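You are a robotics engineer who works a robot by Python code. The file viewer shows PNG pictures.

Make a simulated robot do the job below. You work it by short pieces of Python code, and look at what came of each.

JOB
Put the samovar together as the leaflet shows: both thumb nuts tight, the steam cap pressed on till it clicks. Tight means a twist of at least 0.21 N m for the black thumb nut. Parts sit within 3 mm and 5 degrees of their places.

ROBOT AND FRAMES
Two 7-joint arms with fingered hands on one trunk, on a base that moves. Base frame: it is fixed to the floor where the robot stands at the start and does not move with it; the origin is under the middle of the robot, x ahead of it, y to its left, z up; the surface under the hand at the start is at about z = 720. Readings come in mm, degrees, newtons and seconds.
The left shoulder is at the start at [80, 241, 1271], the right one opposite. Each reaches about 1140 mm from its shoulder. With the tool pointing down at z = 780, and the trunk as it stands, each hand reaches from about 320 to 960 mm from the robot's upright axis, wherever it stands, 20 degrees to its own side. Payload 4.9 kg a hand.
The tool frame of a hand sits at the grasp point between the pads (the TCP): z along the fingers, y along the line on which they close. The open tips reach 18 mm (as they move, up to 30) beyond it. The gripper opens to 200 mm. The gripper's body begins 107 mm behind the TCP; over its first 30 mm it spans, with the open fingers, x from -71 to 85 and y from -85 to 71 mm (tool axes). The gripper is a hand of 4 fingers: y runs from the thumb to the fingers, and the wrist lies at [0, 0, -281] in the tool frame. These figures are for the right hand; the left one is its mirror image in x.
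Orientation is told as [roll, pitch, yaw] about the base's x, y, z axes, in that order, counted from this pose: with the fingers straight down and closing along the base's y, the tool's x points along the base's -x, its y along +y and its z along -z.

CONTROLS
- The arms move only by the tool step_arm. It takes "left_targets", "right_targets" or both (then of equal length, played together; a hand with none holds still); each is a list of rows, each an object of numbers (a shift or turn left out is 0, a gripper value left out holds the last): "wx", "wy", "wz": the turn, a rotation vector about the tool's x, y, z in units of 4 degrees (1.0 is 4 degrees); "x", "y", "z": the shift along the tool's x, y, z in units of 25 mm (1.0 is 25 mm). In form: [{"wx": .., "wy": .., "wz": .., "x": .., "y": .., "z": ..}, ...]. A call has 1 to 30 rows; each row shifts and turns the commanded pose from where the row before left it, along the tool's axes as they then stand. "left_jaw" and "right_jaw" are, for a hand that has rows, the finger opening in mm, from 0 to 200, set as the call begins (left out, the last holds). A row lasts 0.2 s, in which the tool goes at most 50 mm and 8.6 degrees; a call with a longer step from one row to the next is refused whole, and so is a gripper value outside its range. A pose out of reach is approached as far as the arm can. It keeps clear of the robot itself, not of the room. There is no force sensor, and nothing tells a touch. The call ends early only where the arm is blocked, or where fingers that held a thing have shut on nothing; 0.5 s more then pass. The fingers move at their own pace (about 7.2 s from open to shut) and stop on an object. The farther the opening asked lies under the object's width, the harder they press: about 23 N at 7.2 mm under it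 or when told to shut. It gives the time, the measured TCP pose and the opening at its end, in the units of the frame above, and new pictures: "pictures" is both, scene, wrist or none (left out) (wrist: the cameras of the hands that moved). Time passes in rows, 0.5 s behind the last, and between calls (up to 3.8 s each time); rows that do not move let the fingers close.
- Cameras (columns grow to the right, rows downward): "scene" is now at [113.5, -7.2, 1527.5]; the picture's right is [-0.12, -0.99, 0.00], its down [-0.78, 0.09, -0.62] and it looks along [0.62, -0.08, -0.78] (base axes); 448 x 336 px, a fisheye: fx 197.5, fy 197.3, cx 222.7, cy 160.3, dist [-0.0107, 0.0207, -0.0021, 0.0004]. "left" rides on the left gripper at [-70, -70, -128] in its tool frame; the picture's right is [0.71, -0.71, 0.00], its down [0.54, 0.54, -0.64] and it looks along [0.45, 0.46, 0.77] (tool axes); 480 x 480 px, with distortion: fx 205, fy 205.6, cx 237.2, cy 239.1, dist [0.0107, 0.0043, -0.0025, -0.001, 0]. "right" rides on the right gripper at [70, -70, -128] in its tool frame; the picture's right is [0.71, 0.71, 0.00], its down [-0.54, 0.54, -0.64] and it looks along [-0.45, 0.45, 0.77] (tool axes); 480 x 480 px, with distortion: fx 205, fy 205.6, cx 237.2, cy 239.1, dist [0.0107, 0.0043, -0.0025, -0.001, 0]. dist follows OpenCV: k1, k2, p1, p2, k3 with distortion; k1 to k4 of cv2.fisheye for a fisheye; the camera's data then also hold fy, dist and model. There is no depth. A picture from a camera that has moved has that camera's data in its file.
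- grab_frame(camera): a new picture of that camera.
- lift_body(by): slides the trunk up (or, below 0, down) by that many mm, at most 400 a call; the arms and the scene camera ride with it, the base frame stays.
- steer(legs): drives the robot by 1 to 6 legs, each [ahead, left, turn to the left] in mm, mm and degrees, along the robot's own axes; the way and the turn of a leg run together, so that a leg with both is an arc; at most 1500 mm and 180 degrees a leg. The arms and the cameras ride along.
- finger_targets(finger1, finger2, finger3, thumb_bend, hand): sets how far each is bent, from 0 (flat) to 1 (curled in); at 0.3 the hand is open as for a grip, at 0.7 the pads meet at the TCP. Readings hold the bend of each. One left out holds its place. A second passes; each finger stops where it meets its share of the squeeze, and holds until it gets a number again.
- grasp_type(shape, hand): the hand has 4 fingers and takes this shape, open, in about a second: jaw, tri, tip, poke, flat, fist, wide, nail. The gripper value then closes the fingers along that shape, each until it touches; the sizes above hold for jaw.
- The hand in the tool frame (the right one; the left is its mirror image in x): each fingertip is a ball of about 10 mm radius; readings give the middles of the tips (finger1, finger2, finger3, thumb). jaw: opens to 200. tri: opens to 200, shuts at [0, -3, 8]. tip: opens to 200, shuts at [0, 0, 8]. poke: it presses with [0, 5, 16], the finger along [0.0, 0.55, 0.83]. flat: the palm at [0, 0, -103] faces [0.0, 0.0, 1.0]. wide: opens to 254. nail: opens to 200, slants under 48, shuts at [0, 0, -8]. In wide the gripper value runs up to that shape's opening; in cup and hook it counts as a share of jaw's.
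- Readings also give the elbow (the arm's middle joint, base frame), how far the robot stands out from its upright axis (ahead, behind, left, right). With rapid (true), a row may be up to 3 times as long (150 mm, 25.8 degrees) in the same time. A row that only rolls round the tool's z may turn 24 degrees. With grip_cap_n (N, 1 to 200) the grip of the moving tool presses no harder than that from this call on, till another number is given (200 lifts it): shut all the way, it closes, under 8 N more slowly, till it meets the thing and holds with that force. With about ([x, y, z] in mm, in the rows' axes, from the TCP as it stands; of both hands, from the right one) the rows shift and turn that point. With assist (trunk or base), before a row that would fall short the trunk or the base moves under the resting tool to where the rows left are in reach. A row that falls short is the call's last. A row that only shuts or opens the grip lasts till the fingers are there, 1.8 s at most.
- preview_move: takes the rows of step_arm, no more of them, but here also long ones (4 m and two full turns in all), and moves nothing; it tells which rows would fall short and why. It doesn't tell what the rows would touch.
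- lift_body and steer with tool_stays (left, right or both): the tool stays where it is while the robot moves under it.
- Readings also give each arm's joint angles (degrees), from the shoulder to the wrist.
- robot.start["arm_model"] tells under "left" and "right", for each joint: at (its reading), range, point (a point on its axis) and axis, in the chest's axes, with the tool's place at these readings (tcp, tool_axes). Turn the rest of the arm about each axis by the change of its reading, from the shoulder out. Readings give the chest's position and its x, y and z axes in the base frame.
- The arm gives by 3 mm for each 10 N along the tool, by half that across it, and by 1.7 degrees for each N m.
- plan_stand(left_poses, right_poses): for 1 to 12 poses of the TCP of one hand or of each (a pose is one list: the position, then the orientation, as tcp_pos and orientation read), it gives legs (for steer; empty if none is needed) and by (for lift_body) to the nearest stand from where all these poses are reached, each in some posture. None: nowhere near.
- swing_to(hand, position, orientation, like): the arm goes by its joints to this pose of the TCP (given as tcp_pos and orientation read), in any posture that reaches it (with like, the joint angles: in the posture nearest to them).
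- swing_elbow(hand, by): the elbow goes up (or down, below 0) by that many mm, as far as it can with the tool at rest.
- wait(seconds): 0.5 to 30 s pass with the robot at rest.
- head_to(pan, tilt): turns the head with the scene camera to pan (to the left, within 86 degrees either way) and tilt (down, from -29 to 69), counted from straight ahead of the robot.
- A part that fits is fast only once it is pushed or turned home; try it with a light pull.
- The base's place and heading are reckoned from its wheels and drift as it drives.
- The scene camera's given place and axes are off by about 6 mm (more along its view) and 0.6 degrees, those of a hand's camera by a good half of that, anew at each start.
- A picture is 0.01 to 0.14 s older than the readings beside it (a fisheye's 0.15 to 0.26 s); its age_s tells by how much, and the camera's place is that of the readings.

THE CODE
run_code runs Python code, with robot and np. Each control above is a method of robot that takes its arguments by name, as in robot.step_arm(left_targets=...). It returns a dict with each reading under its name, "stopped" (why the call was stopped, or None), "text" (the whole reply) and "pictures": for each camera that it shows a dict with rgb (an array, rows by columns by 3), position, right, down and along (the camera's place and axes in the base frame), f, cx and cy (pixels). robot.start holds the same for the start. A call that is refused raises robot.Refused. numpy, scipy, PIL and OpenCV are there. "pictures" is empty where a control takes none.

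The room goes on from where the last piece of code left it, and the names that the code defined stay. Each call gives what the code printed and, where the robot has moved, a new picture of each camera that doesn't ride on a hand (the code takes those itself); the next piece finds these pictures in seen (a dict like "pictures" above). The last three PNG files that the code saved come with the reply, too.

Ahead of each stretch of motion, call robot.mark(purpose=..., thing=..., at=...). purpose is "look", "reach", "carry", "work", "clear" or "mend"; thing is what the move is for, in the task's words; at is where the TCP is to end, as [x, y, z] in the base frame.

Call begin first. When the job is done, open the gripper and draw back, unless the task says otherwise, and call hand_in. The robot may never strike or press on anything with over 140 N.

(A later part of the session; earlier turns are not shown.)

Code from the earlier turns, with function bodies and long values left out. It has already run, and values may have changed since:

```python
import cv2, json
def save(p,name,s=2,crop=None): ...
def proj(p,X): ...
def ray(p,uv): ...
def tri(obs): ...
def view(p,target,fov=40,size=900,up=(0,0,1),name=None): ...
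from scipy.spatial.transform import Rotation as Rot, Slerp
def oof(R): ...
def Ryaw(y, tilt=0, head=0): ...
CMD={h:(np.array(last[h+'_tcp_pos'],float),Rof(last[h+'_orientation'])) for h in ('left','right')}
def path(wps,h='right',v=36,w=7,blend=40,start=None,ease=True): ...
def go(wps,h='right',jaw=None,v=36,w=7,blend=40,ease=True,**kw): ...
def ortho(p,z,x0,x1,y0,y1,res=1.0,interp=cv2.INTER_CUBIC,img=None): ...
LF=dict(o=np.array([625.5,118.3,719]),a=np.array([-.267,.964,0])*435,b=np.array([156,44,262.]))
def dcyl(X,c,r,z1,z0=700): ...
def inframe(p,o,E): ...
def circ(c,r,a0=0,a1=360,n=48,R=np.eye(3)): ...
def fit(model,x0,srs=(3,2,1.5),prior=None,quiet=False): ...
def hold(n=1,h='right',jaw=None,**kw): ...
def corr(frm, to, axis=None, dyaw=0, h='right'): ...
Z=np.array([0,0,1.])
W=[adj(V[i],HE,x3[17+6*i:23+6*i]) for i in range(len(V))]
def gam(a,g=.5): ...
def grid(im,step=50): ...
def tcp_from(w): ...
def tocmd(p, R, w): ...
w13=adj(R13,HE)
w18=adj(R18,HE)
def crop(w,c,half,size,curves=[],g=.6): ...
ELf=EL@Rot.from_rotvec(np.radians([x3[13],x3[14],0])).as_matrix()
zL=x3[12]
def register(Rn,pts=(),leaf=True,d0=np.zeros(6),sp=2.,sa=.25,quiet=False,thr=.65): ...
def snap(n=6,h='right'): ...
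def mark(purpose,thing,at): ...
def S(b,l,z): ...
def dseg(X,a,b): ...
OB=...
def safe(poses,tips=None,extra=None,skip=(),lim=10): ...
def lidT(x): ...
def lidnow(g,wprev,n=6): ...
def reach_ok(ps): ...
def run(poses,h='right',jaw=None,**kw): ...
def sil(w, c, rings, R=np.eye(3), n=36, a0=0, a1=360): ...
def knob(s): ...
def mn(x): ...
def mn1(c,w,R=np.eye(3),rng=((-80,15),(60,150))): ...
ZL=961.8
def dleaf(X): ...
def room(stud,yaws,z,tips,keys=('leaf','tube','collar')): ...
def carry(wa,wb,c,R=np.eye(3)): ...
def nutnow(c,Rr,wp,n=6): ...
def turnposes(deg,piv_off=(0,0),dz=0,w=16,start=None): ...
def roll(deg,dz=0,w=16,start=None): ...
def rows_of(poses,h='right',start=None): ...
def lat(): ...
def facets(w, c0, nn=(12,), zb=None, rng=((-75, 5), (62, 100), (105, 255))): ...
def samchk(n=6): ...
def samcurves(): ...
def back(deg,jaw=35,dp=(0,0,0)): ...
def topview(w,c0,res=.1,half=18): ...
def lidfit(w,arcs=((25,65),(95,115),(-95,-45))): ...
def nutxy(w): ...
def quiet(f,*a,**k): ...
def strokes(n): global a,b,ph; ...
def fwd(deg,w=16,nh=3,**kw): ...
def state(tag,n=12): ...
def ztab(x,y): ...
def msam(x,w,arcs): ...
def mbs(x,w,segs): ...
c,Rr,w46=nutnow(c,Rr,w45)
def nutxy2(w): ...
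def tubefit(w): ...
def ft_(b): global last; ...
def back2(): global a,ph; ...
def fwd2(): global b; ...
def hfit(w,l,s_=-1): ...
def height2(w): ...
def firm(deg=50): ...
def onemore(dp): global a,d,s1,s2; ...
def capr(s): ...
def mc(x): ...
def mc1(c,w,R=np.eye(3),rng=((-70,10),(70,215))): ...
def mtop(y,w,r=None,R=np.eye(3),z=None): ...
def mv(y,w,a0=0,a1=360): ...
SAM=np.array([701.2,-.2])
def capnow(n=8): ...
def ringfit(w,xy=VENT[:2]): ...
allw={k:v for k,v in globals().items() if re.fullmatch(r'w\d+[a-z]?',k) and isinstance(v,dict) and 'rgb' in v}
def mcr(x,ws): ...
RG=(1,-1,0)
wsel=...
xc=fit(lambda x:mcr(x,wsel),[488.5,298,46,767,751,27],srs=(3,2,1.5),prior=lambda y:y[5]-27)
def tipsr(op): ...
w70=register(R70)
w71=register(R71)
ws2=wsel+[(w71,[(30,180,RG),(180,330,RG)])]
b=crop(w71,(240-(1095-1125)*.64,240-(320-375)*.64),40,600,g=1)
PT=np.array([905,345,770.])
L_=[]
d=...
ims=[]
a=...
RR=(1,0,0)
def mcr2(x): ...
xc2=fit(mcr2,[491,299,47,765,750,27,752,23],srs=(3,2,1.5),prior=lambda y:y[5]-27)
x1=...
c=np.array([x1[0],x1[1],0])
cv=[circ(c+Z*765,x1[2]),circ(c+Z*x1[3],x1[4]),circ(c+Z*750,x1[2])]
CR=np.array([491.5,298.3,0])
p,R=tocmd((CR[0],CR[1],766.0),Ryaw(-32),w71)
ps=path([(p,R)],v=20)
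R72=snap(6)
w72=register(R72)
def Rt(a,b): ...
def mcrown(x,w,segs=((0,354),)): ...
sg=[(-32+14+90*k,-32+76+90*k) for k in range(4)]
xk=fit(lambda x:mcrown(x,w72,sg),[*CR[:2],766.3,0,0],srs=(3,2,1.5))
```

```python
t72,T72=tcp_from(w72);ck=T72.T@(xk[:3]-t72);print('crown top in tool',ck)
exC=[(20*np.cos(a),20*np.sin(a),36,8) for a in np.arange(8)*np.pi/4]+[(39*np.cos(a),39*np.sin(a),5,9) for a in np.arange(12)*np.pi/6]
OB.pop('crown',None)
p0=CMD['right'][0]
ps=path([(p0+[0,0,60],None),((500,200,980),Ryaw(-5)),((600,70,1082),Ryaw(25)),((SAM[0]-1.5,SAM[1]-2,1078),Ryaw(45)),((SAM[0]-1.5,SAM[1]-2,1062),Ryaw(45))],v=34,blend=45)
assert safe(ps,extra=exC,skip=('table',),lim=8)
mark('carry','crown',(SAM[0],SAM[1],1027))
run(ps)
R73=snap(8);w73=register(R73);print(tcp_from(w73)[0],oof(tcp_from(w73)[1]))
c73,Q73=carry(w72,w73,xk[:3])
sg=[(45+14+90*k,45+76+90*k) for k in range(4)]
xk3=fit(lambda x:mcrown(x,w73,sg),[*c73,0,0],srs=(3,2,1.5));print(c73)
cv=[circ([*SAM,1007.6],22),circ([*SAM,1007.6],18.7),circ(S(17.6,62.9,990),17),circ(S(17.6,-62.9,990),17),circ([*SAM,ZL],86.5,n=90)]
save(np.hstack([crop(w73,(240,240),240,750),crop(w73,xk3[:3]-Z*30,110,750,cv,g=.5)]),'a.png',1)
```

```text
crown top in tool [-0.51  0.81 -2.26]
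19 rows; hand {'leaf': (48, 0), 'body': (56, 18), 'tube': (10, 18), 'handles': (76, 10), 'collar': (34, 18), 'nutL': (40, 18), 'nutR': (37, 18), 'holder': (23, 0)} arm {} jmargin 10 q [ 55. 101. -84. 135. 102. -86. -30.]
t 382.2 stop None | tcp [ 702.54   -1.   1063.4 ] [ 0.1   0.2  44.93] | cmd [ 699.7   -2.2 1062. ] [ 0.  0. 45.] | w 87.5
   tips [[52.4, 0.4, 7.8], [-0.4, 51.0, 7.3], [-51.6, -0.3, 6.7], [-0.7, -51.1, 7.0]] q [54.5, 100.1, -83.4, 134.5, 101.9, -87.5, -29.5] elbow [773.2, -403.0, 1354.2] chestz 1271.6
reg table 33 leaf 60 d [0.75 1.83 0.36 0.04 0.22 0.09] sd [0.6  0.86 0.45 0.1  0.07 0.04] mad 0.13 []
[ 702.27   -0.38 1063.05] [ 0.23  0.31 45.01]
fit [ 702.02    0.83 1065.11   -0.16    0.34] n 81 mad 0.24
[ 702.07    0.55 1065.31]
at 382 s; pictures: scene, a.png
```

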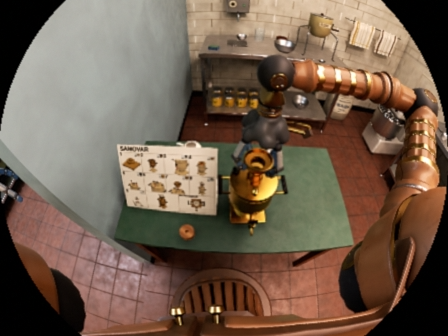

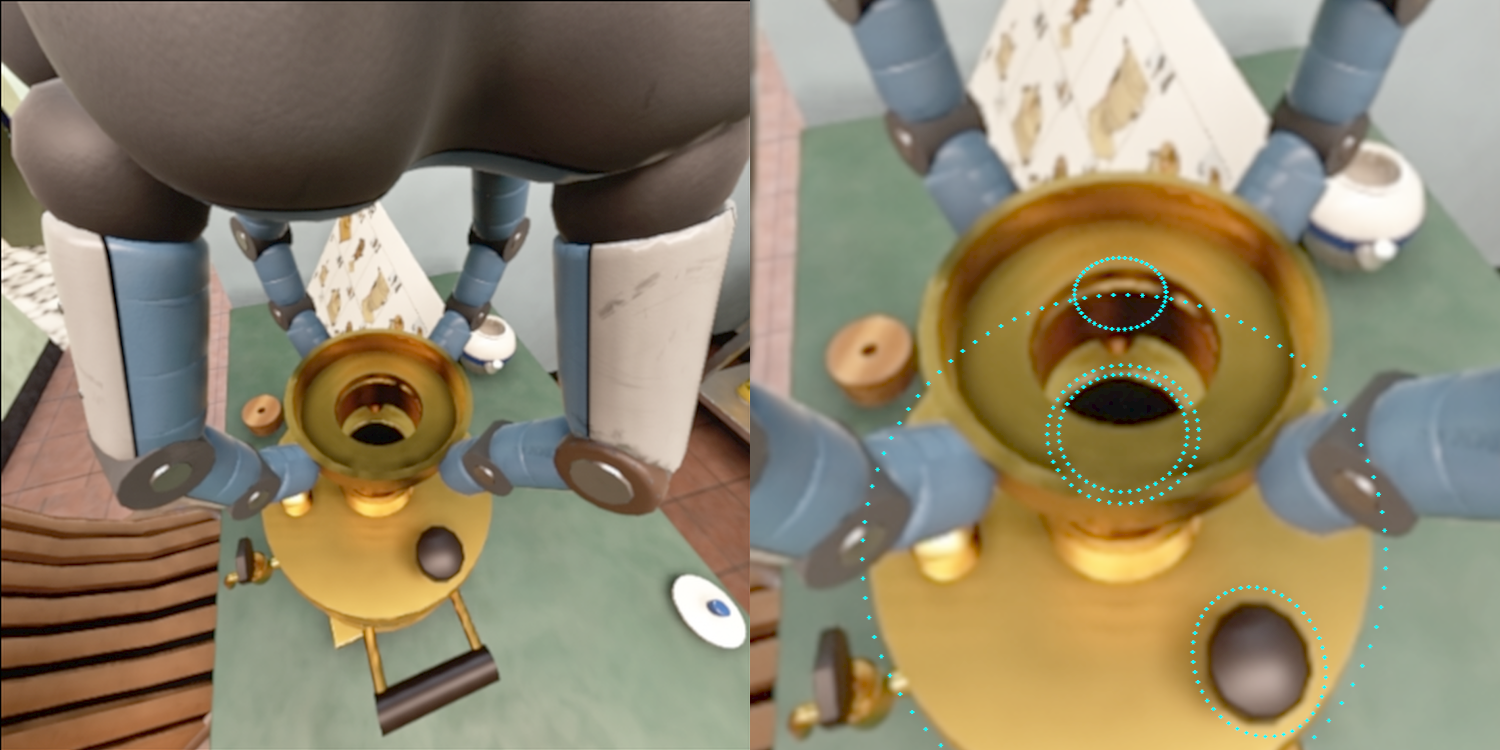

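```python
def ms2(x,w): return [(w,circ((x[0],x[1],ZL-.3),83.1,a_,b_,20),(1,-1,0),0) for a_,b_ in ((200,240),(325,365))]+[(w,circ((x[0],x[1],1007.6),18.7,35,145,20),(1,1,0),0),(w,circ((x[0],x[1],ZL-.3),83.1,245,310,20),None,0)]
xs=fit(lambda x:ms2(x,w73),SAM,srs=(4,2,1.5))
cb=xk3[:3]+Rt(xk3[3],xk3[4])@[0,0,-45]
xb=fit(lambda x:[(w73,circ((x[0],x[1],cb[2]),23.2,25,155,30),(1,1,0),0)],cb[:2]);print(cb)
print(hfit(w73,-1) if False else '')
save(np.hstack([crop(w73,xk3[:3]-Z*70,110,750,[m[1] for m in ms2(xs,w73)],g=.7),crop(w73,xk3[:3]-Z*20,40,750,[m[1] for m in ms2(xs,w73)]+[circ(cb,23.2)],g=.7)]),'a.png',1)
```

```text
fit [700.14  -0.44] n 70 mad 0.22
fit [701.74   0.72] n 28 mad 0.12
[ 701.75    0.7  1020.12]
at 382 s; pictures: a.png
```

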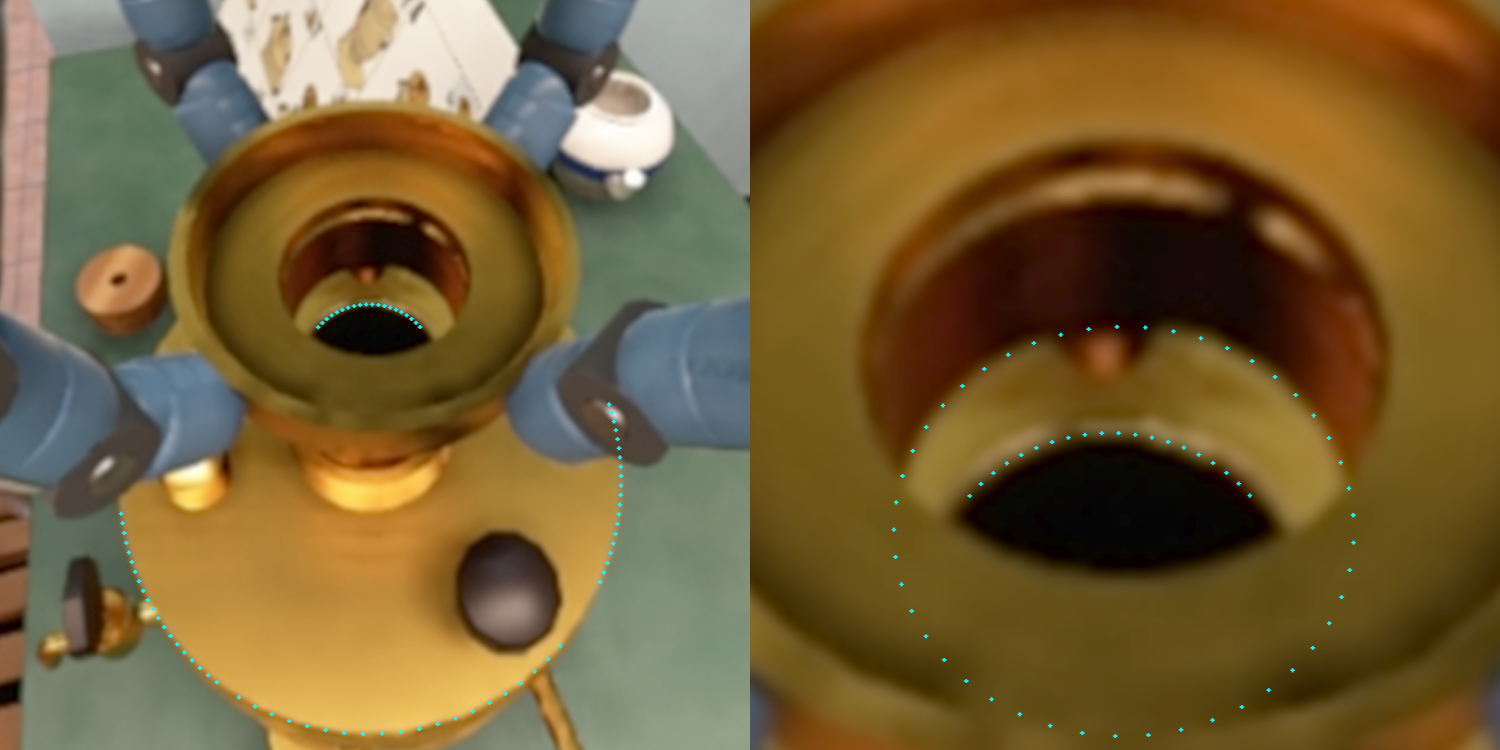

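```python
xt=fit(lambda x:[(w73,circ((x[0],x[1],1007.6),18.7,30,150,30),(1,1,0),1)],SAM)
p,R=corr(cb,(700.8,-0.6,1010.5),axis=Rt(xk3[3],xk3[4])[:,2])
go([(p,R)],v=8)
R74=snap(8);w74=register(R74);print(tcp_from(w74)[0],oof(tcp_from(w74)[1]))
cb4,Q4=carry(w73,w74,cb,Rt(xk3[3],xk3[4]));print(cb4,Q4[:,2])
xs=fit(lambda x:ms2(x,w74),SAM,srs=(4,2,1.5))
xt=fit(lambda x:[(w74,circ((x[0],x[1],1007.6),18.7,20,160,30),(1,1,0),1)],SAM)
save(np.hstack([crop(w74,cb4-Z*20,110,750,[m[1] for m in ms2(xs,w74)],g=.7),crop(w74,cb4+Z*20,40,750,[],g=.5)]),'a.png',1)
```

```text
fit [699.92  -0.62] n 30 mad 0.18
t 383.7 stop None | tcp [ 700.     -3.77 1054.7 ] [ 0.1   0.1  44.93] | cmd [ 698.5    -3.62 1052.36] [-0.13 -0.35 45.  ] | w 87.6
   tips [[52.4, 0.4, 7.8], [-0.4, 51.0, 7.3], [-51.6, -0.3, 6.7], [-0.7, -51.1, 7.0]] q [54.7, 99.5, -84.3, 135.2, 100.8, -87.2, -29.2] elbow [775.3, -404.2, 1347.1] chestz 1271.6
reg table 31 leaf 63 d [ 0.49 -0.15  0.73  0.21  0.14 -0.1 ] sd [0.58 0.8  0.43 0.09 0.07 0.04] mad 0.12 []
[ 700.07   -3.25 1053.93] [ 0.24  0.15 44.93]
[ 699.63   -2.08 1010.99] [0. 0. 1.]
fit [699.81  -0.69] n 68 mad 0.24
fit [700.43  -0.79] n 30 mad 0.31
at 384 s; pictures: scene, a.png
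```

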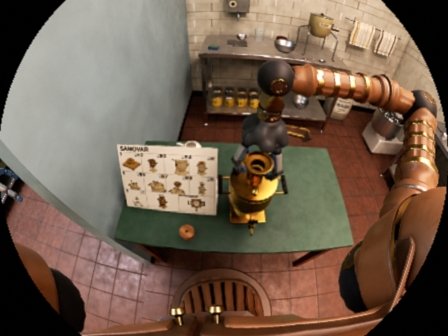

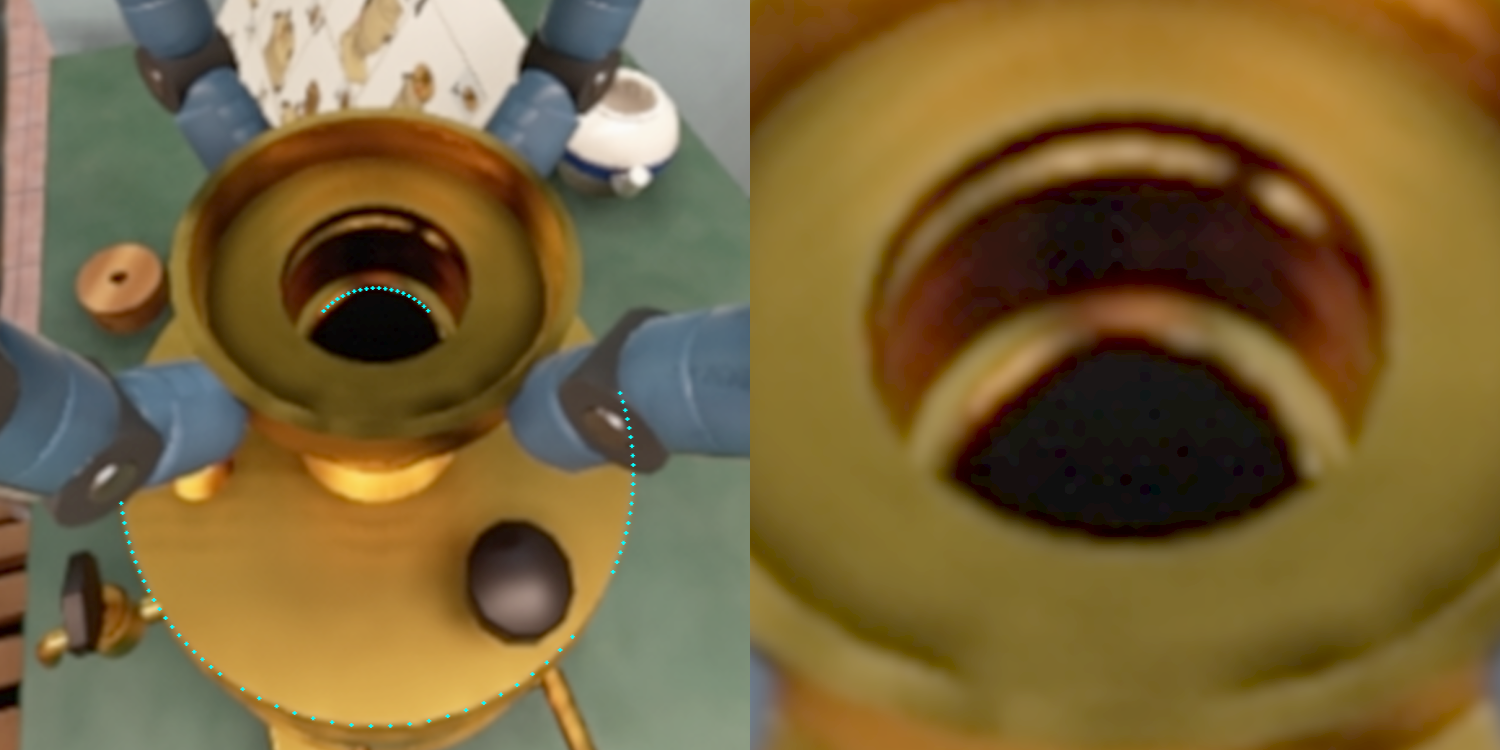

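```python
p,R=corr(cb4,(700.05,-1.0,1009.5))
run([(p,R),(p-Z*2,R),(p-Z*5,R),(p-Z*9,R)])
def crchk(n=6):
    R_=snap(n);w=register(R_,quiet=True);t,T=tcp_from(w);print('tcp',t,oof(T))
    c,Q=carry(w73,w,xk3[:3])
    x=fit(lambda x:mcrown(x,w,sg),[*c,0,0],srs=(3,2,1.5));print('expected',c,'bottom z',x[2]-45)
    xs=fit(lambda x:ms2(x,w),SAM,srs=(4,2,1.5))
    save(np.hstack([crop(w,c-Z*60,115,750,[m[1] for m in ms2(xs,w)],g=.7),crop(w,c-Z*20,40,750,[],g=.5)]),'a.png',1)
    return w,x
w75,xk5=crchk()
```

```text
t 384.8 stop None | tcp [ 700.63   -1.48 1044.3 ] [ 0.1   0.2  44.93] | cmd [ 698.93   -2.54 1041.87] [-0.13 -0.35 45.  ] | w 87.6
   tips [[52.4, 0.4, 7.8], [-0.4, 51.0, 7.3], [-51.6, -0.3, 6.7], [-0.7, -51.1, 7.0]] q [54.4, 98.7, -85.6, 135.2, 99.4, -86.8, -29.0] elbow [775.7, -402.2, 1338.5] chestz 1271.6
tcp [ 700.79   -1.75 1043.99] [ 0.24  0.25 44.92]
fit [ 700.62   -0.59 1045.87   -0.04    0.18] n 80 mad 0.12
expected [ 700.53   -0.54 1046.06] bottom z 1000.8740322291612
fit [699.78  -0.62] n 65 mad 0.36
at 385 s; pictures: scene, a.png
```

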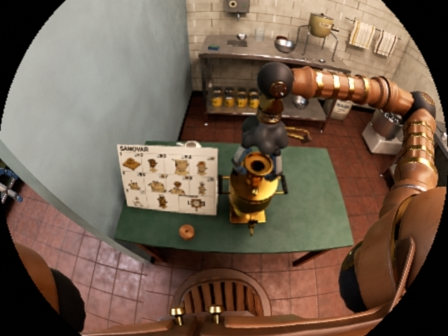

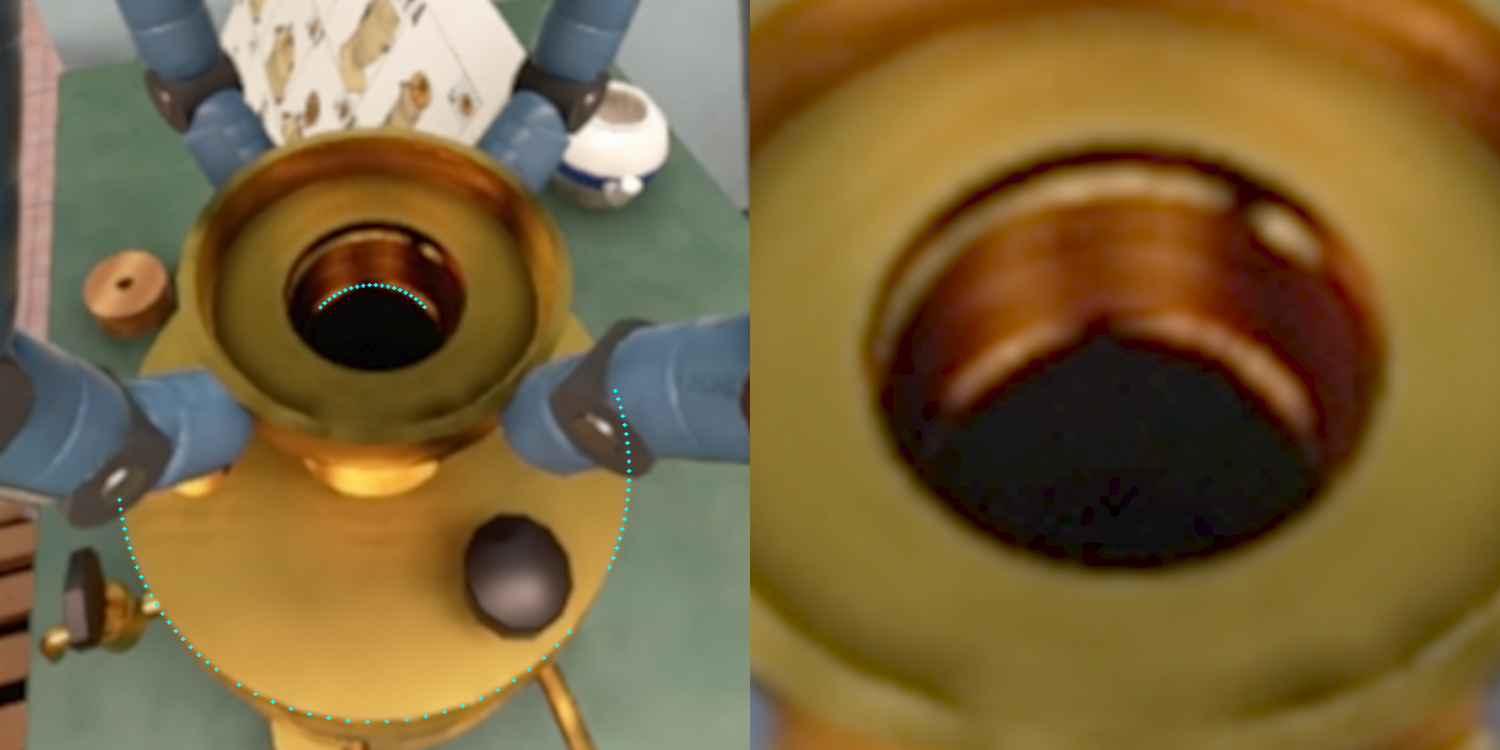

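```python
p,R=CMD['right']
go([(p+[-0.3,0,-19],R)],v=7)
w76,xk6=crchk()
```

```text
t 386.1 stop None | tcp [ 699.63   -1.26 1026.9 ] [-0.1   0.2  45.03] | cmd [ 698.63   -2.54 1022.87] [-0.13 -0.35 45.  ] | w 87.6
   tips [[52.4, 0.4, 7.8], [-0.4, 51.0, 7.3], [-51.6, -0.3, 6.7], [-0.7, -51.1, 7.0]] q [54.1, 98.1, -88.1, 135.6, 97.1, -85.6, -28.5] elbow [776.6, -402.9, 1334.5] chestz 1271.6
tcp [ 699.66   -1.67 1026.23] [ 0.04  0.11 44.93]
fit [ 699.5    -0.48 1028.61   -0.39   -0.27] n 75 mad 0.22
expected [ 699.4    -0.46 1028.29] bottom z 983.6059955424685
fit [699.74  -0.69] n 59 mad 0.34
at 386 s; pictures: scene, a.png
```

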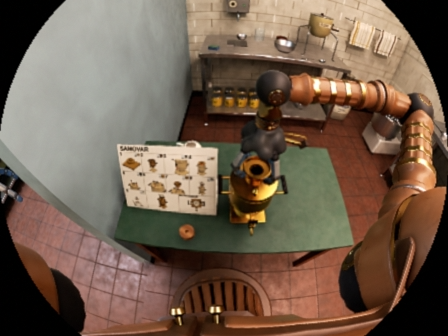

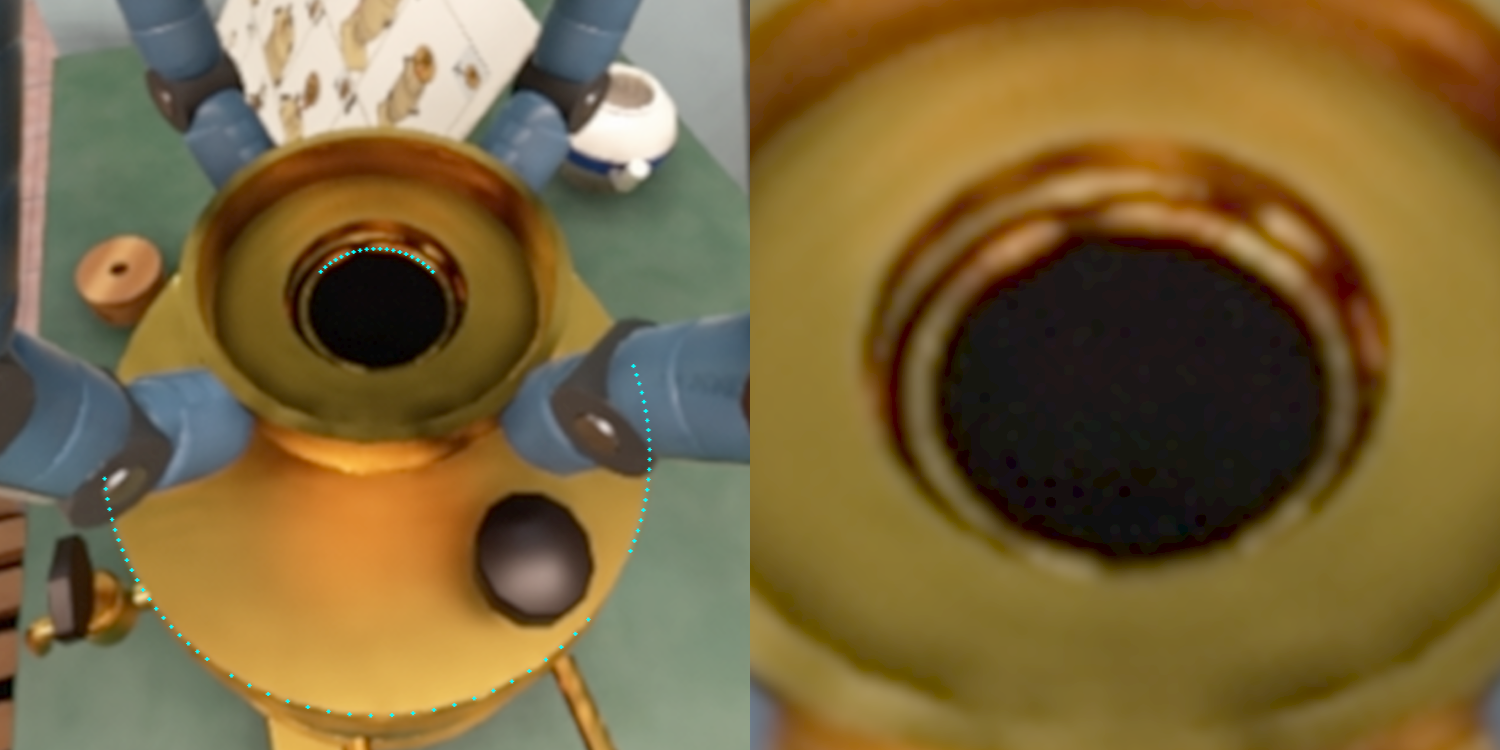

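```python
mark('clear','crown',CMD['right'][0]+Z*50)
hold(1,jaw=112,grip_cap_n=200)
w77,xk7=crchk()
ims=[];VV={}
for k,w_ in (('W0',W[0]),('w77',w77),('w73',w73),('w70',w70),('w46',w46),('W9',W[9])):
    a=np.linalg.norm(PT-w_['position']);VV[k]=view(w_,PT,np.degrees(200/a),600);im=grid(gam(VV[k]['rgb'],1.3));cv2.putText(im,k,(5,20),0,.6,(255,255,0),2);ims.append(im)
save(np.vstack([np.hstack(ims[:3]),np.hstack(ims[3:])]),'b.png',1)
```

```text
t 387.7 stop None | tcp [ 699.02   -2.36 1025.  ] [ 0.1   0.3  44.83] | cmd [ 698.63   -2.54 1022.87] [-0.13 -0.35 45.  ] | w 111.3
   tips [[66.4, 0.3, 7.6], [-0.2, 66.4, 8.4], [-64.9, -0.6, 7.5], [0.3, -65.9, 8.1]] q [54.2, 98.0, -88.2, 135.6, 97.0, -85.5, -28.5] elbow [777.8, -403.1, 1334.7] chestz 1271.4
tcp [ 699.83   -1.77 1024.41] [ 0.21  0.16 44.93]
fit [ 699.24   -0.35 1028.48   -0.34   -0.75] n 82 mad 0.14
expected [ 699.57   -0.56 1026.47] bottom z 983.4839616939723
fit [699.77  -0.62] n 50 mad 0.28
at 388 s; pictures: scene, a.png, b.png
```

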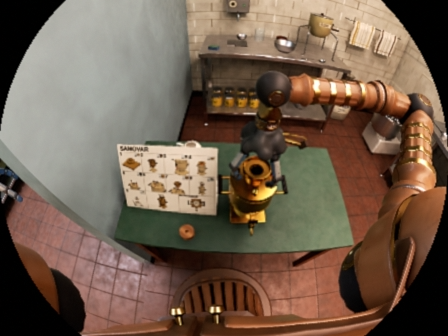

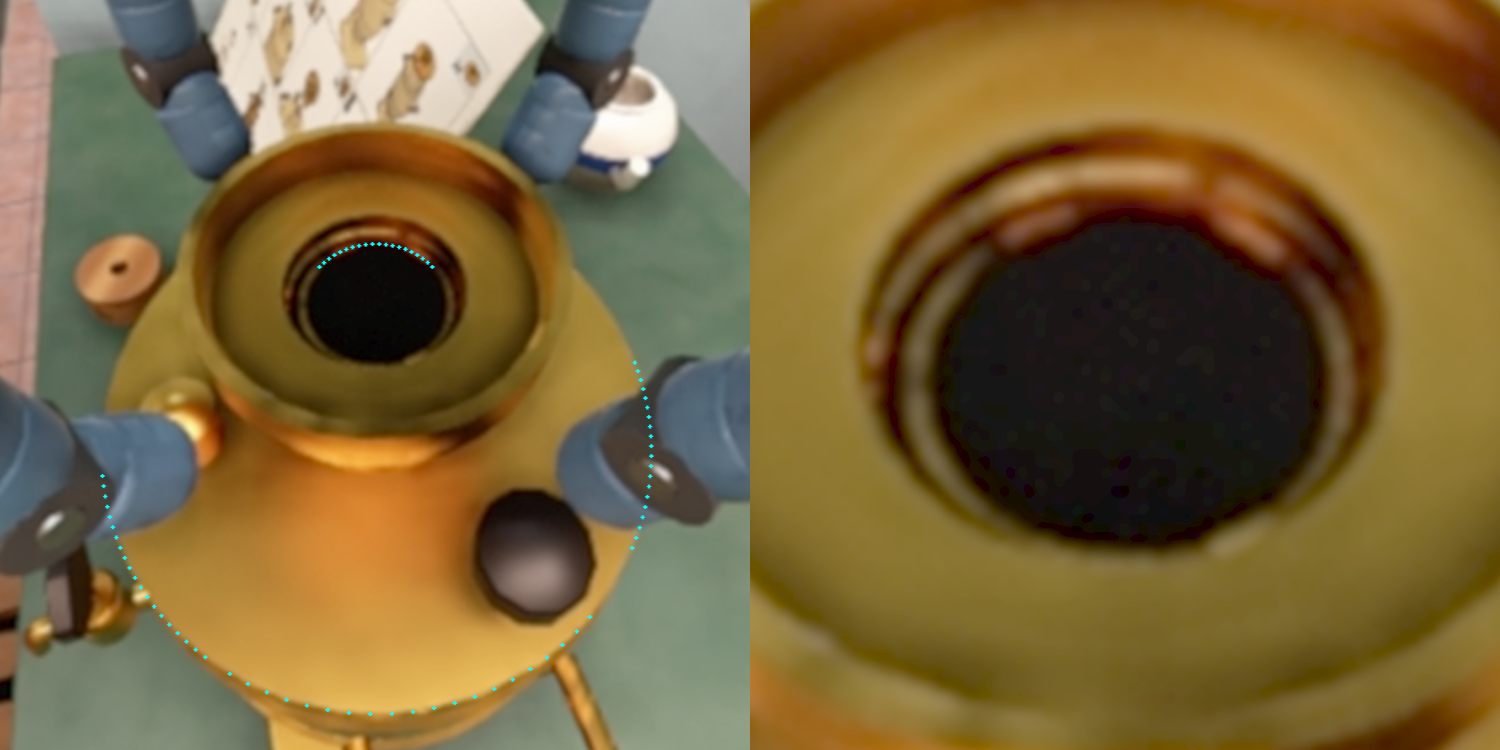

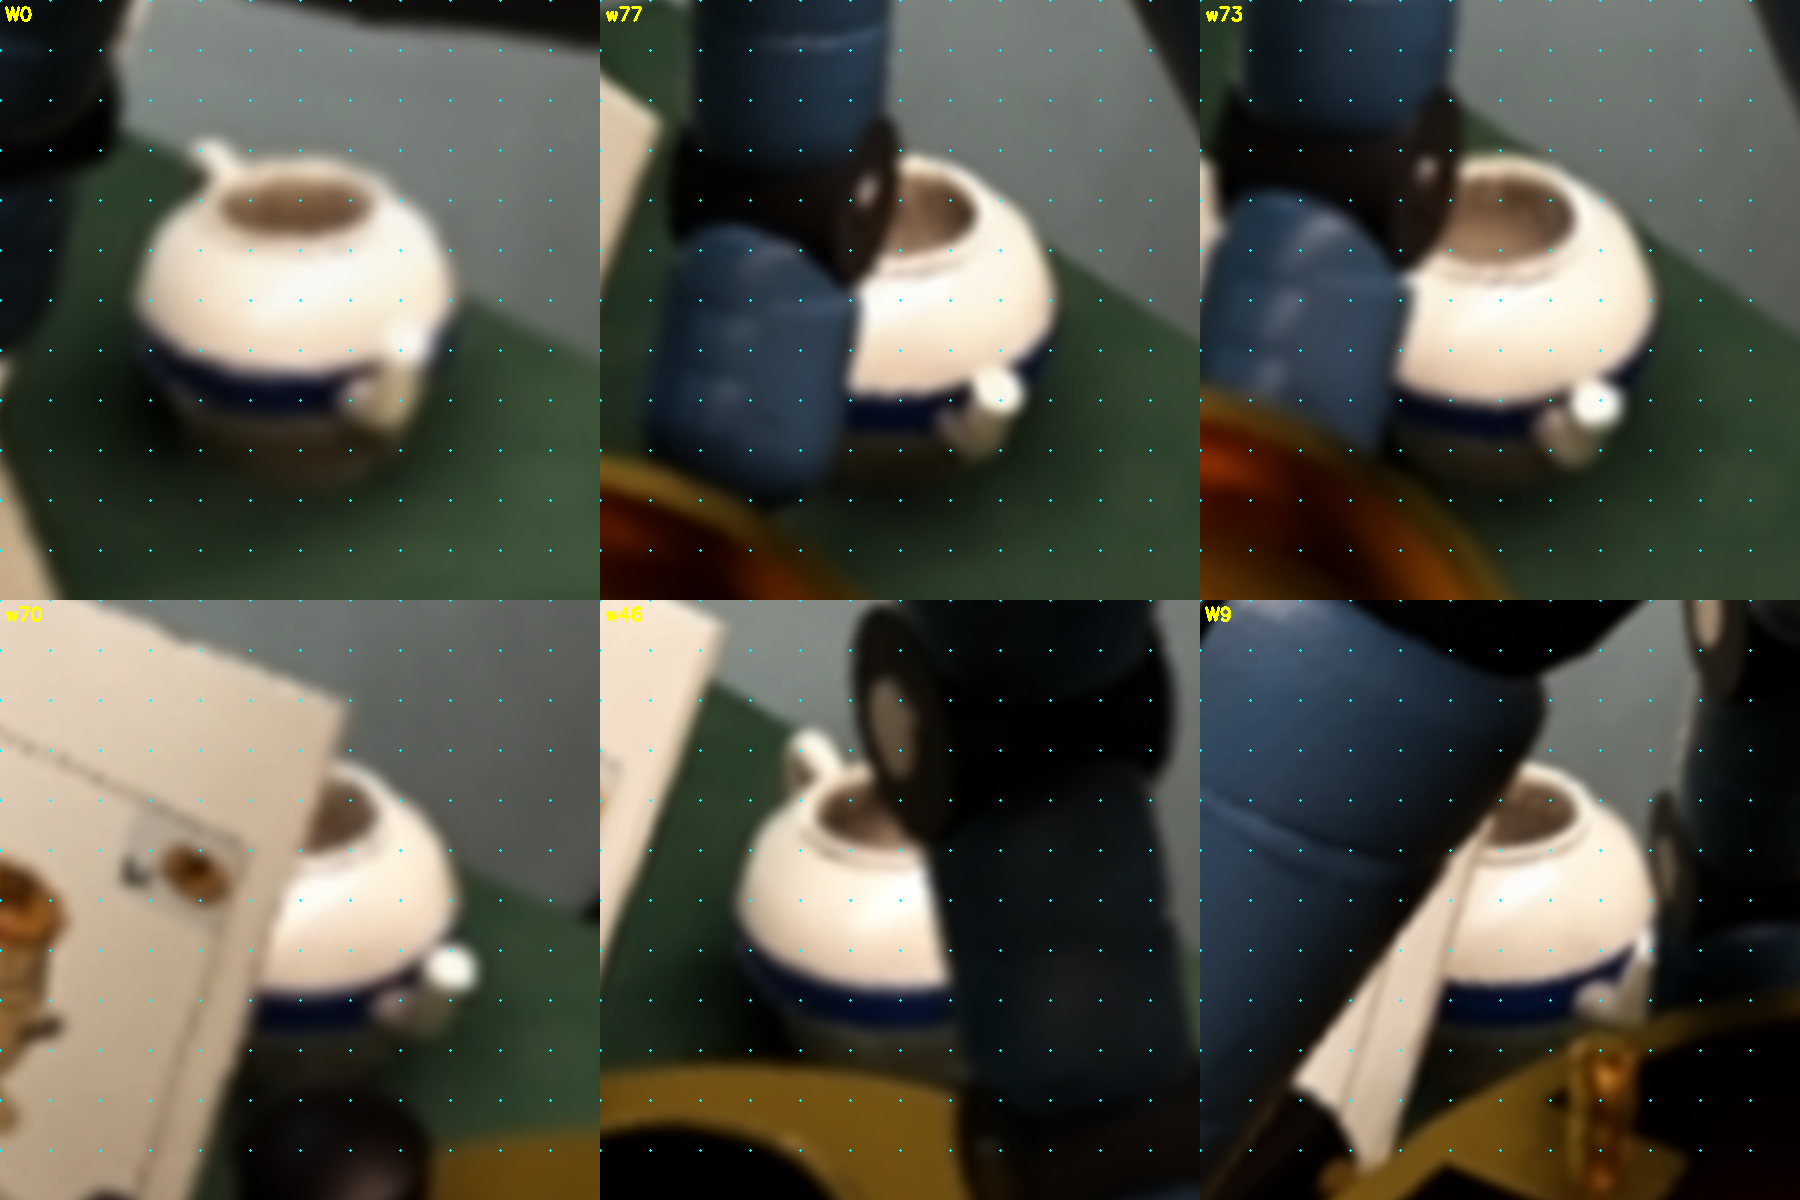

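```python
top,e=tri([(VV['W0'],(296,207)),(VV['w73'],(298,219)),(VV['w46'],(297,214)),(VV['W9'],(299,212))]);print(top,e)
sp,e=tri([(VV['W0'],(408,342)),(VV['w77'],(398,391)),(VV['w73'],(396,404)),(VV['w70'],(450,369))]);print(sp,e)
def mp0(x):
    c=np.array([x[0],x[1],0])
    return [(W[0],circ(c+Z*x[2],x[3],0,350,20),RR,0),(w73,circ(c+Z*x[2],x[3],-130,80,20),RR,0),(w46,circ(c+Z*x[2],x[3],100,230,12),RR,0),(W[9],circ(c+Z*x[2],x[3],-130,40,20),RR,0),(w70,circ(c+Z*x[2],x[3],-100,30,12),RR,0),
      (W[0],circ(c+Z*x[4],x[5],165,245,12),RR,0),(w73,circ(c+Z*x[4],x[5],215,265,12),RR,0),(w46,circ(c+Z*x[4],x[5],170,250,12),RR,0),(W[9],circ(c+Z*x[4],x[5],215,260,12),RR,0),(w70,circ(c+Z*x[4],x[5],220,260,12),RR,0)]
xp=fit(mp0,[*top,26,768,53])
d=sp[:2]-xp[:2];print('spout heading',np.degrees(np.arctan2(d[1],d[0])),np.linalg.norm(d))
for k,uv in (('w46',(210,137)),('W0',(210,150))):
    r=ray(VV[k],uv);n=np.array([-d[1],d[0],0]);t=((top-VV[k]['position'])@n)/(r@n);X=VV[k]['position']+t*r;print('handle',X,np.linalg.norm(X[:2]-xp[:2]))
# leaflet panels 8..11 again
def leafim(w,a0,a1,b0,b1,res=.25): return ortho(inframe(w,LF['o'],ELf),zL,a0,a1,b0,b1,res)[0]
ims=[leafim(w_,0,200,0,300,.33) for w_ in (W[7],W[6],W[2],w13,w18,w71)]
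save(np.vstack([np.hstack(ims[:2]),np.hstack(ims[2:4]),np.hstack(ims[4:])]),'a.png',1)
print(robot.start['arm_model']['right'])
```

```text
[903.62 344.25 805.28] [array([1.3, 1.3]), array([-0.9,  1.2]), array([ 0.3, -0.9]), array([-0.9, -1.5])]
[896.81 259.26 800.04] [array([-1.6,  1.9]), array([-0.2, -0.3]), array([0. , 0.3]), array([ 1.6, -2.1])]
fit [904.22 346.5  808.86  28.6  771.98  53.07] n 139 mad 0.14
spout heading -94.85571493249485 87.55733317676588
handle [910.65 426.98 789.64] 80.73344912609251
handle [910.5  425.27 789.53] 79.0159075755776
{'at': [50.42, 76.12, -68.02, 112.23, 84.54, -115.24, -32.16], 'range': [[-107.0, 107.0], [-66.0, 124.0], [-147.0, 147.0], [2.0, 147.0], [-164.0, 164.0], [-115.0, 115.0], [-172.0, 172.0]], 'point': [[75.6, -243.1, 110.3], [76.0, -242.9, 0.0], [159.1, -343.2, -32.1], [384.8, -555.8, -91.7], [484.0, -475.2, -38.4], [618.5, -260.4, 82.3], [618.8, -260.3, 12.3]], 'axis': [[0.0032, 0.0015, -1.0], [-0.7707, -0.6372, -0.0034], [0.6193, -0.7478, -0.2391], [-0.1496, -0.4114, 0.8991], [0.4792, 0.7652, 0.4299], [0.8467, -0.5321, 0.0033], [0.0048, 0.0014, -1.0]], 'slides': [False, False, False, False, False, False, False], 'tcp': [619.8, -260.0, -198.4], 'tool_axes': [[-1.0, -0.0003, -0.0048], [-0.0003, 1.0, 0.0014], [0.0048, 0.0014, -1.0]]}
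at 388 s; pictures: a.png
```

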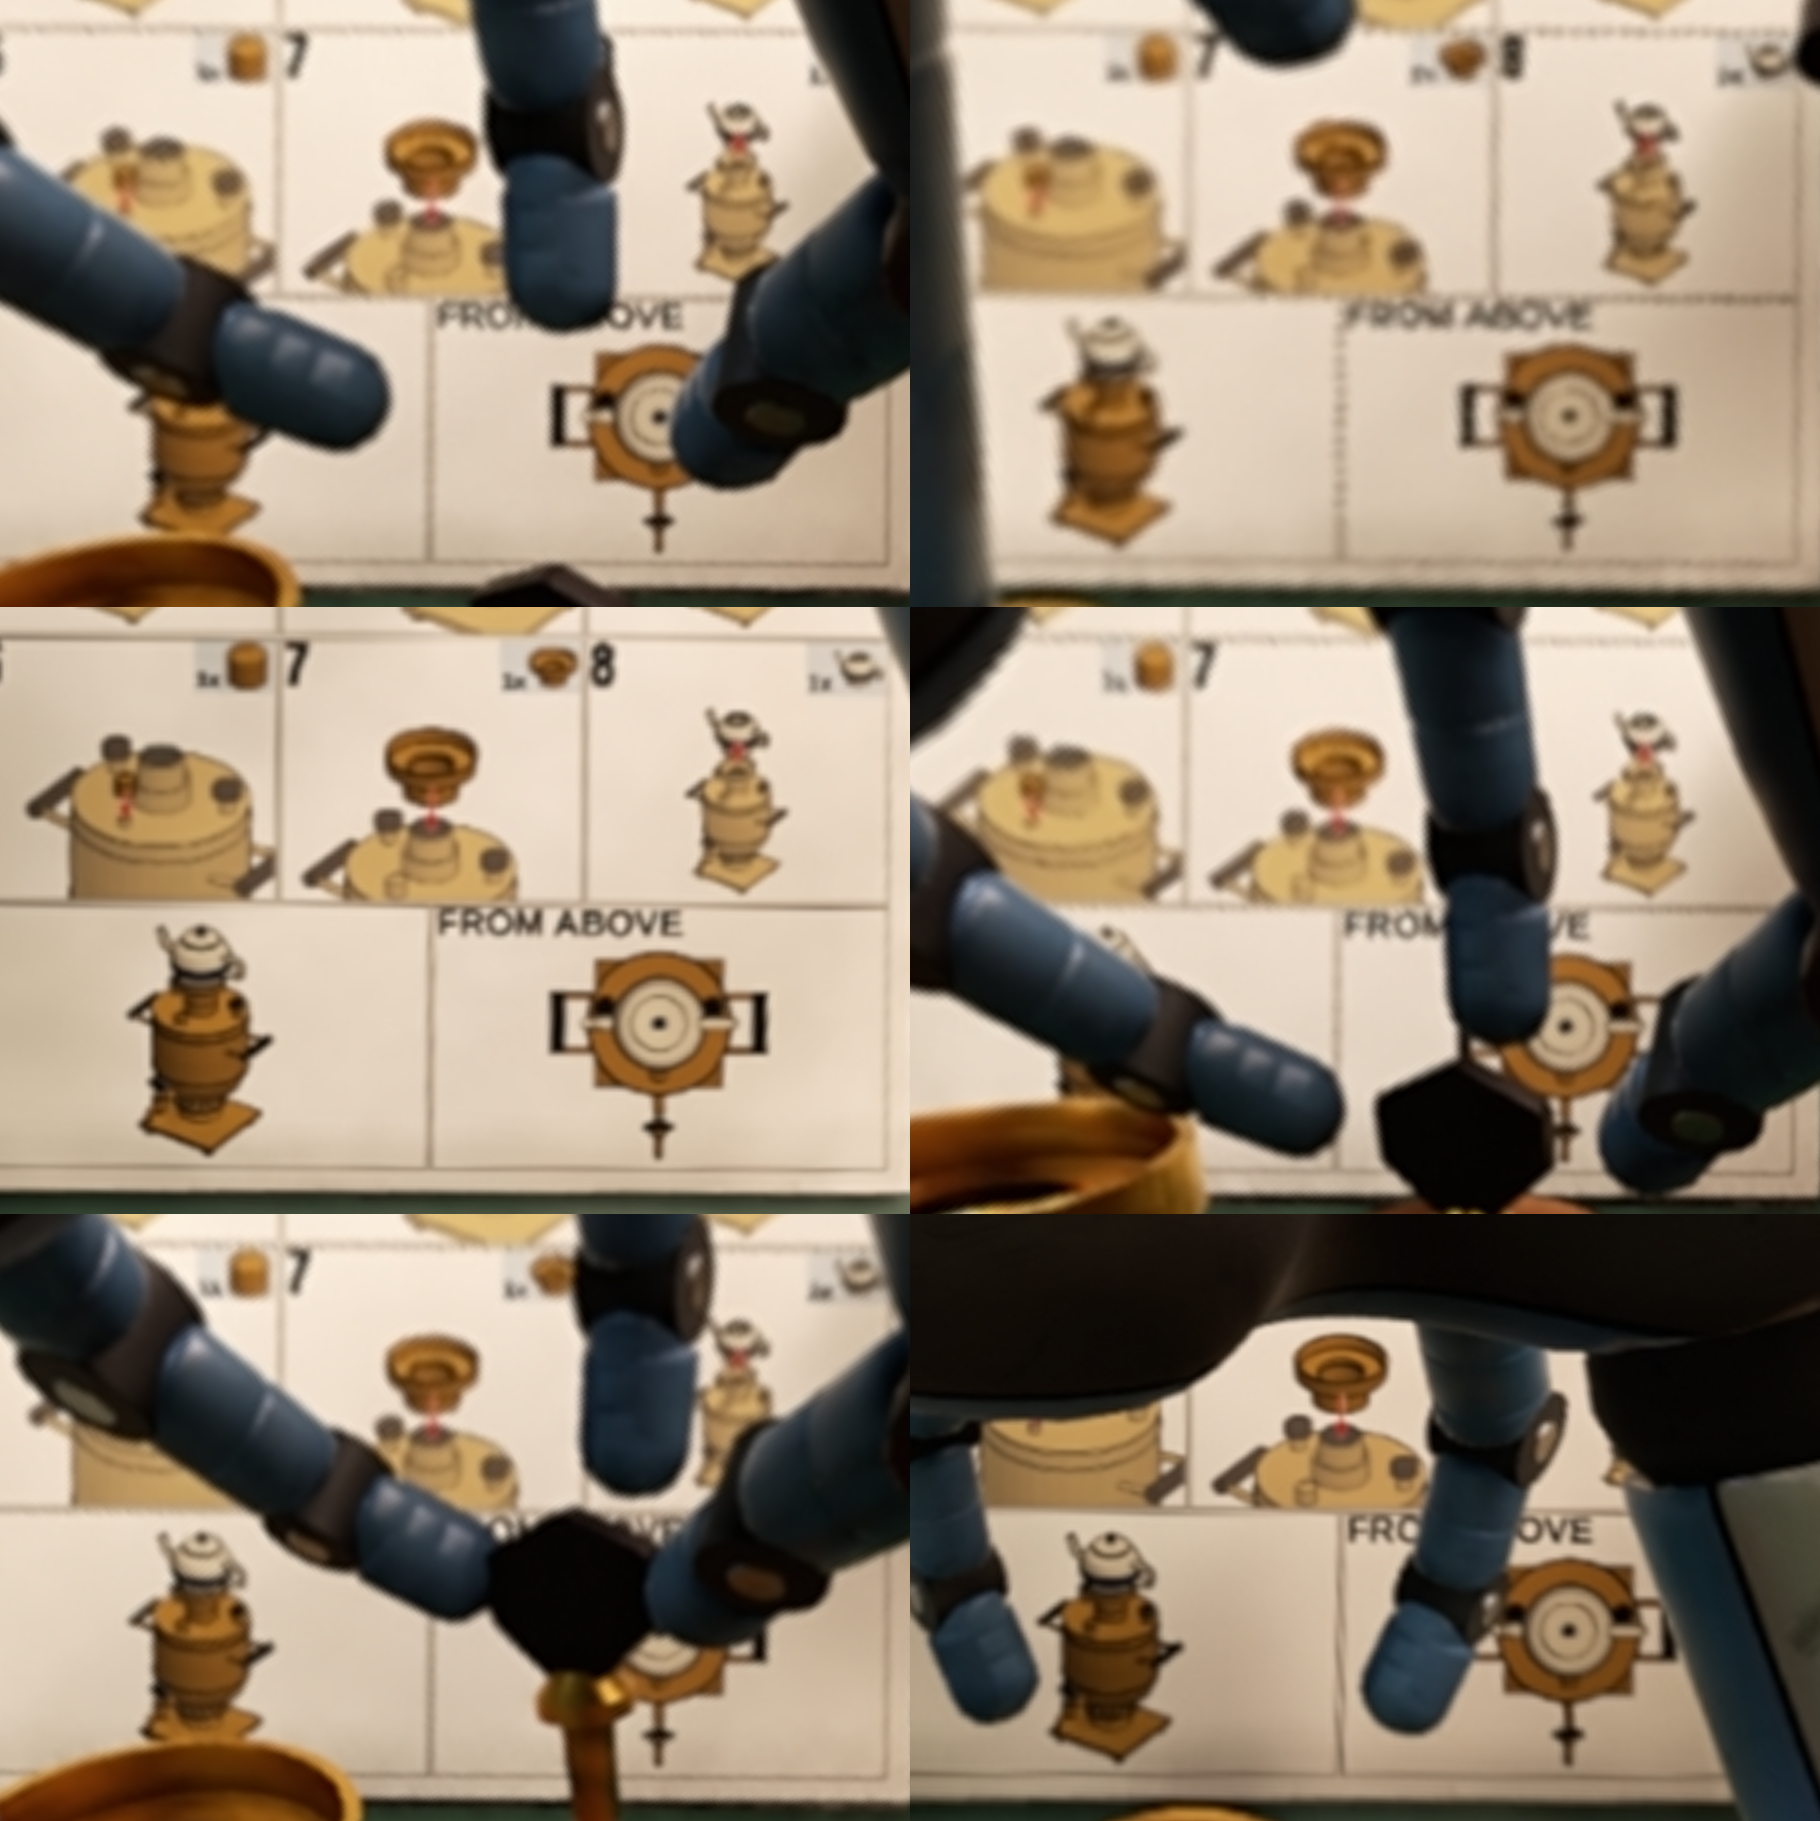

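```python
PC=np.array([xp[0],xp[1],0]);SAM=np.array([700.0,-0.6])
OB['pot']=lambda X:np.minimum(np.minimum(dcyl(X,PC,53,790),dcyl(X,PC,35,810)),dseg(X,np.array([897,259,797.]),np.array([910.5,427,787.]))-9)
OB['crown']=lambda X:dcyl(X,SAM,47,1029,1010)
p0=CMD['right'][0]
ps=path([(p0+[0,0,62],None),((875,200,1085),Ryaw(42)),((PC[0]-1.5,PC[1]-2,960),Ryaw(40.2)),((PC[0]-1.5,PC[1]-2,850),Ryaw(40.2))],v=38,blend=28)
print(safe(ps,tipsr(112),lim=5),safe(ps,tipsr(135),lim=5),reach_ok(ps))
g=(np.array([PC[0],PC[1],768.]),Ryaw(40.2))
ps2=path([g],start=ps[-1])
exP=[(0,0,0,54),(0,0,20,35),(62,-62,-32,9),(45,-45,0,12),(-57,57,-18,12),(-52,52,10,12)]
ps3=path([(g[0]+[0,0,70],None),((915,190,1000),Ryaw(-15)),((850,60,1115),Ryaw(-70)),((SAM[0],SAM[1],1115),Ryaw(-118)),((SAM[0],SAM[1],1090),Ryaw(-118))],start=g,v=34,w=7.5,blend=45)
print(len(ps2),len(ps3))
print(safe(ps+ps2+ps3,tipsr(106),skip=('pot','crown','table')))
print(safe(ps3,tipsr(106),extra=exP,skip=('pot','table')))
print(reach_ok((ps+ps2+ps3)[1::2]))
```

```text
19 rows; hand {'leaf': (74, 12), 'body': (57, 0), 'tube': (36, 0), 'pot': (32, 18), 'collar': (47, 0), 'nutL': (42, 0), 'nutR': (26, 0), 'crown': (6, 0)} arm {} jmargin 12 q [   5.   83. -100.   55.   90.  -78.  -54.]
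19 rows; hand {'leaf': (66, 11), 'body': (56, 0), 'tube': (47, 0), 'pot': (41, 18), 'collar': (55, 0), 'nutL': (46, 0), 'nutR': (26, 0), 'crown': (18, 0)} arm {} jmargin 12 q [   5.   83. -100.   55.   90.  -78.  -54.]
True True True
4 26
49 rows; hand {'leaf': (61, 30), 'body': (57, 0), 'tube': (34, 0), 'collar': (46, 0), 'nutL': (42, 0), 'nutR': (26, 0)} arm {'leaf': (75, 22), 'crown': (70, 22)} jmargin 9 q [ 56. 115. -87. 133. 110. -76. 129.]
True
26 rows; hand {'leaf': (61, 7), 'body': (73, 25), 'tube': (27, 25), 'collar': (51, 25), 'nutL': (56, 25), 'nutR': (56, 25), 'crown': (6, 25)} arm {'crown': (76, 0)} jmargin 11 q [ 56. 112. -86. 133. 109. -78. 130.]
False
True
at 388 s; pictures: scene
```

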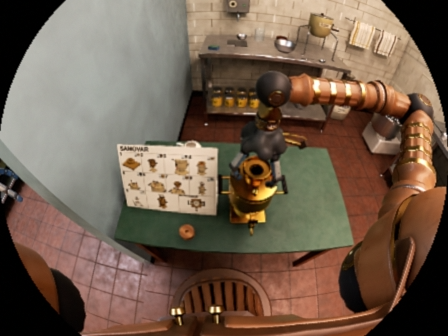

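```python
ps=path([(p0+[0,0,66],None),((875,200,1085),Ryaw(42)),((PC[0]-1.5,PC[1]-2,960),Ryaw(40.2)),((PC[0]-1.5,PC[1]-2,850),Ryaw(40.2))],v=36,blend=26)
assert safe(ps,tipsr(112),lim=5)
mark('reach','teapot',(PC[0],PC[1],768))
run(ps,jaw=136)
R78=snap(8);w78=register(R78);print(tcp_from(w78)[0],oof(tcp_from(w78)[1]))
cv=[circ(PC+Z*xp[2],xp[3]),circ(PC+Z*xp[4],xp[5]),np.array([sp])]
save(np.hstack([crop(w78,(240,240),240,750),crop(w78,PC+Z*780,110,750,cv,g=1)]),'a.png',1)
```

```text
20 rows; hand {'leaf': (74, 13), 'body': (56, 0), 'tube': (36, 0), 'pot': (32, 19), 'collar': (47, 0), 'nutL': (42, 0), 'nutR': (25, 0), 'crown': (6, 0)} arm {} jmargin 12 q [   5.   83. -100.   55.   90.  -78.  -54.]
t 392.3 stop None | tcp [901.2  343.79 850.3 ] [ 0.2   0.5  40.43] | cmd [902.72 344.5  850.  ] [ 0.   0.  40.2] | w 136.0
   tips [[78.2, -0.4, 8.1], [0.3, 77.2, 7.7], [-78.4, 0.1, 7.9], [-0.9, -76.5, 7.5]] q [5.6, 83.4, -98.9, 57.1, 89.7, -79.0, -53.3] elbow [769.6, -37.0, 1212.5] chestz 1269.8
no matches
[902.09 343.66 850.36] [ 0.41  0.53 40.44]
at 392 s; pictures: scene, a.png
```

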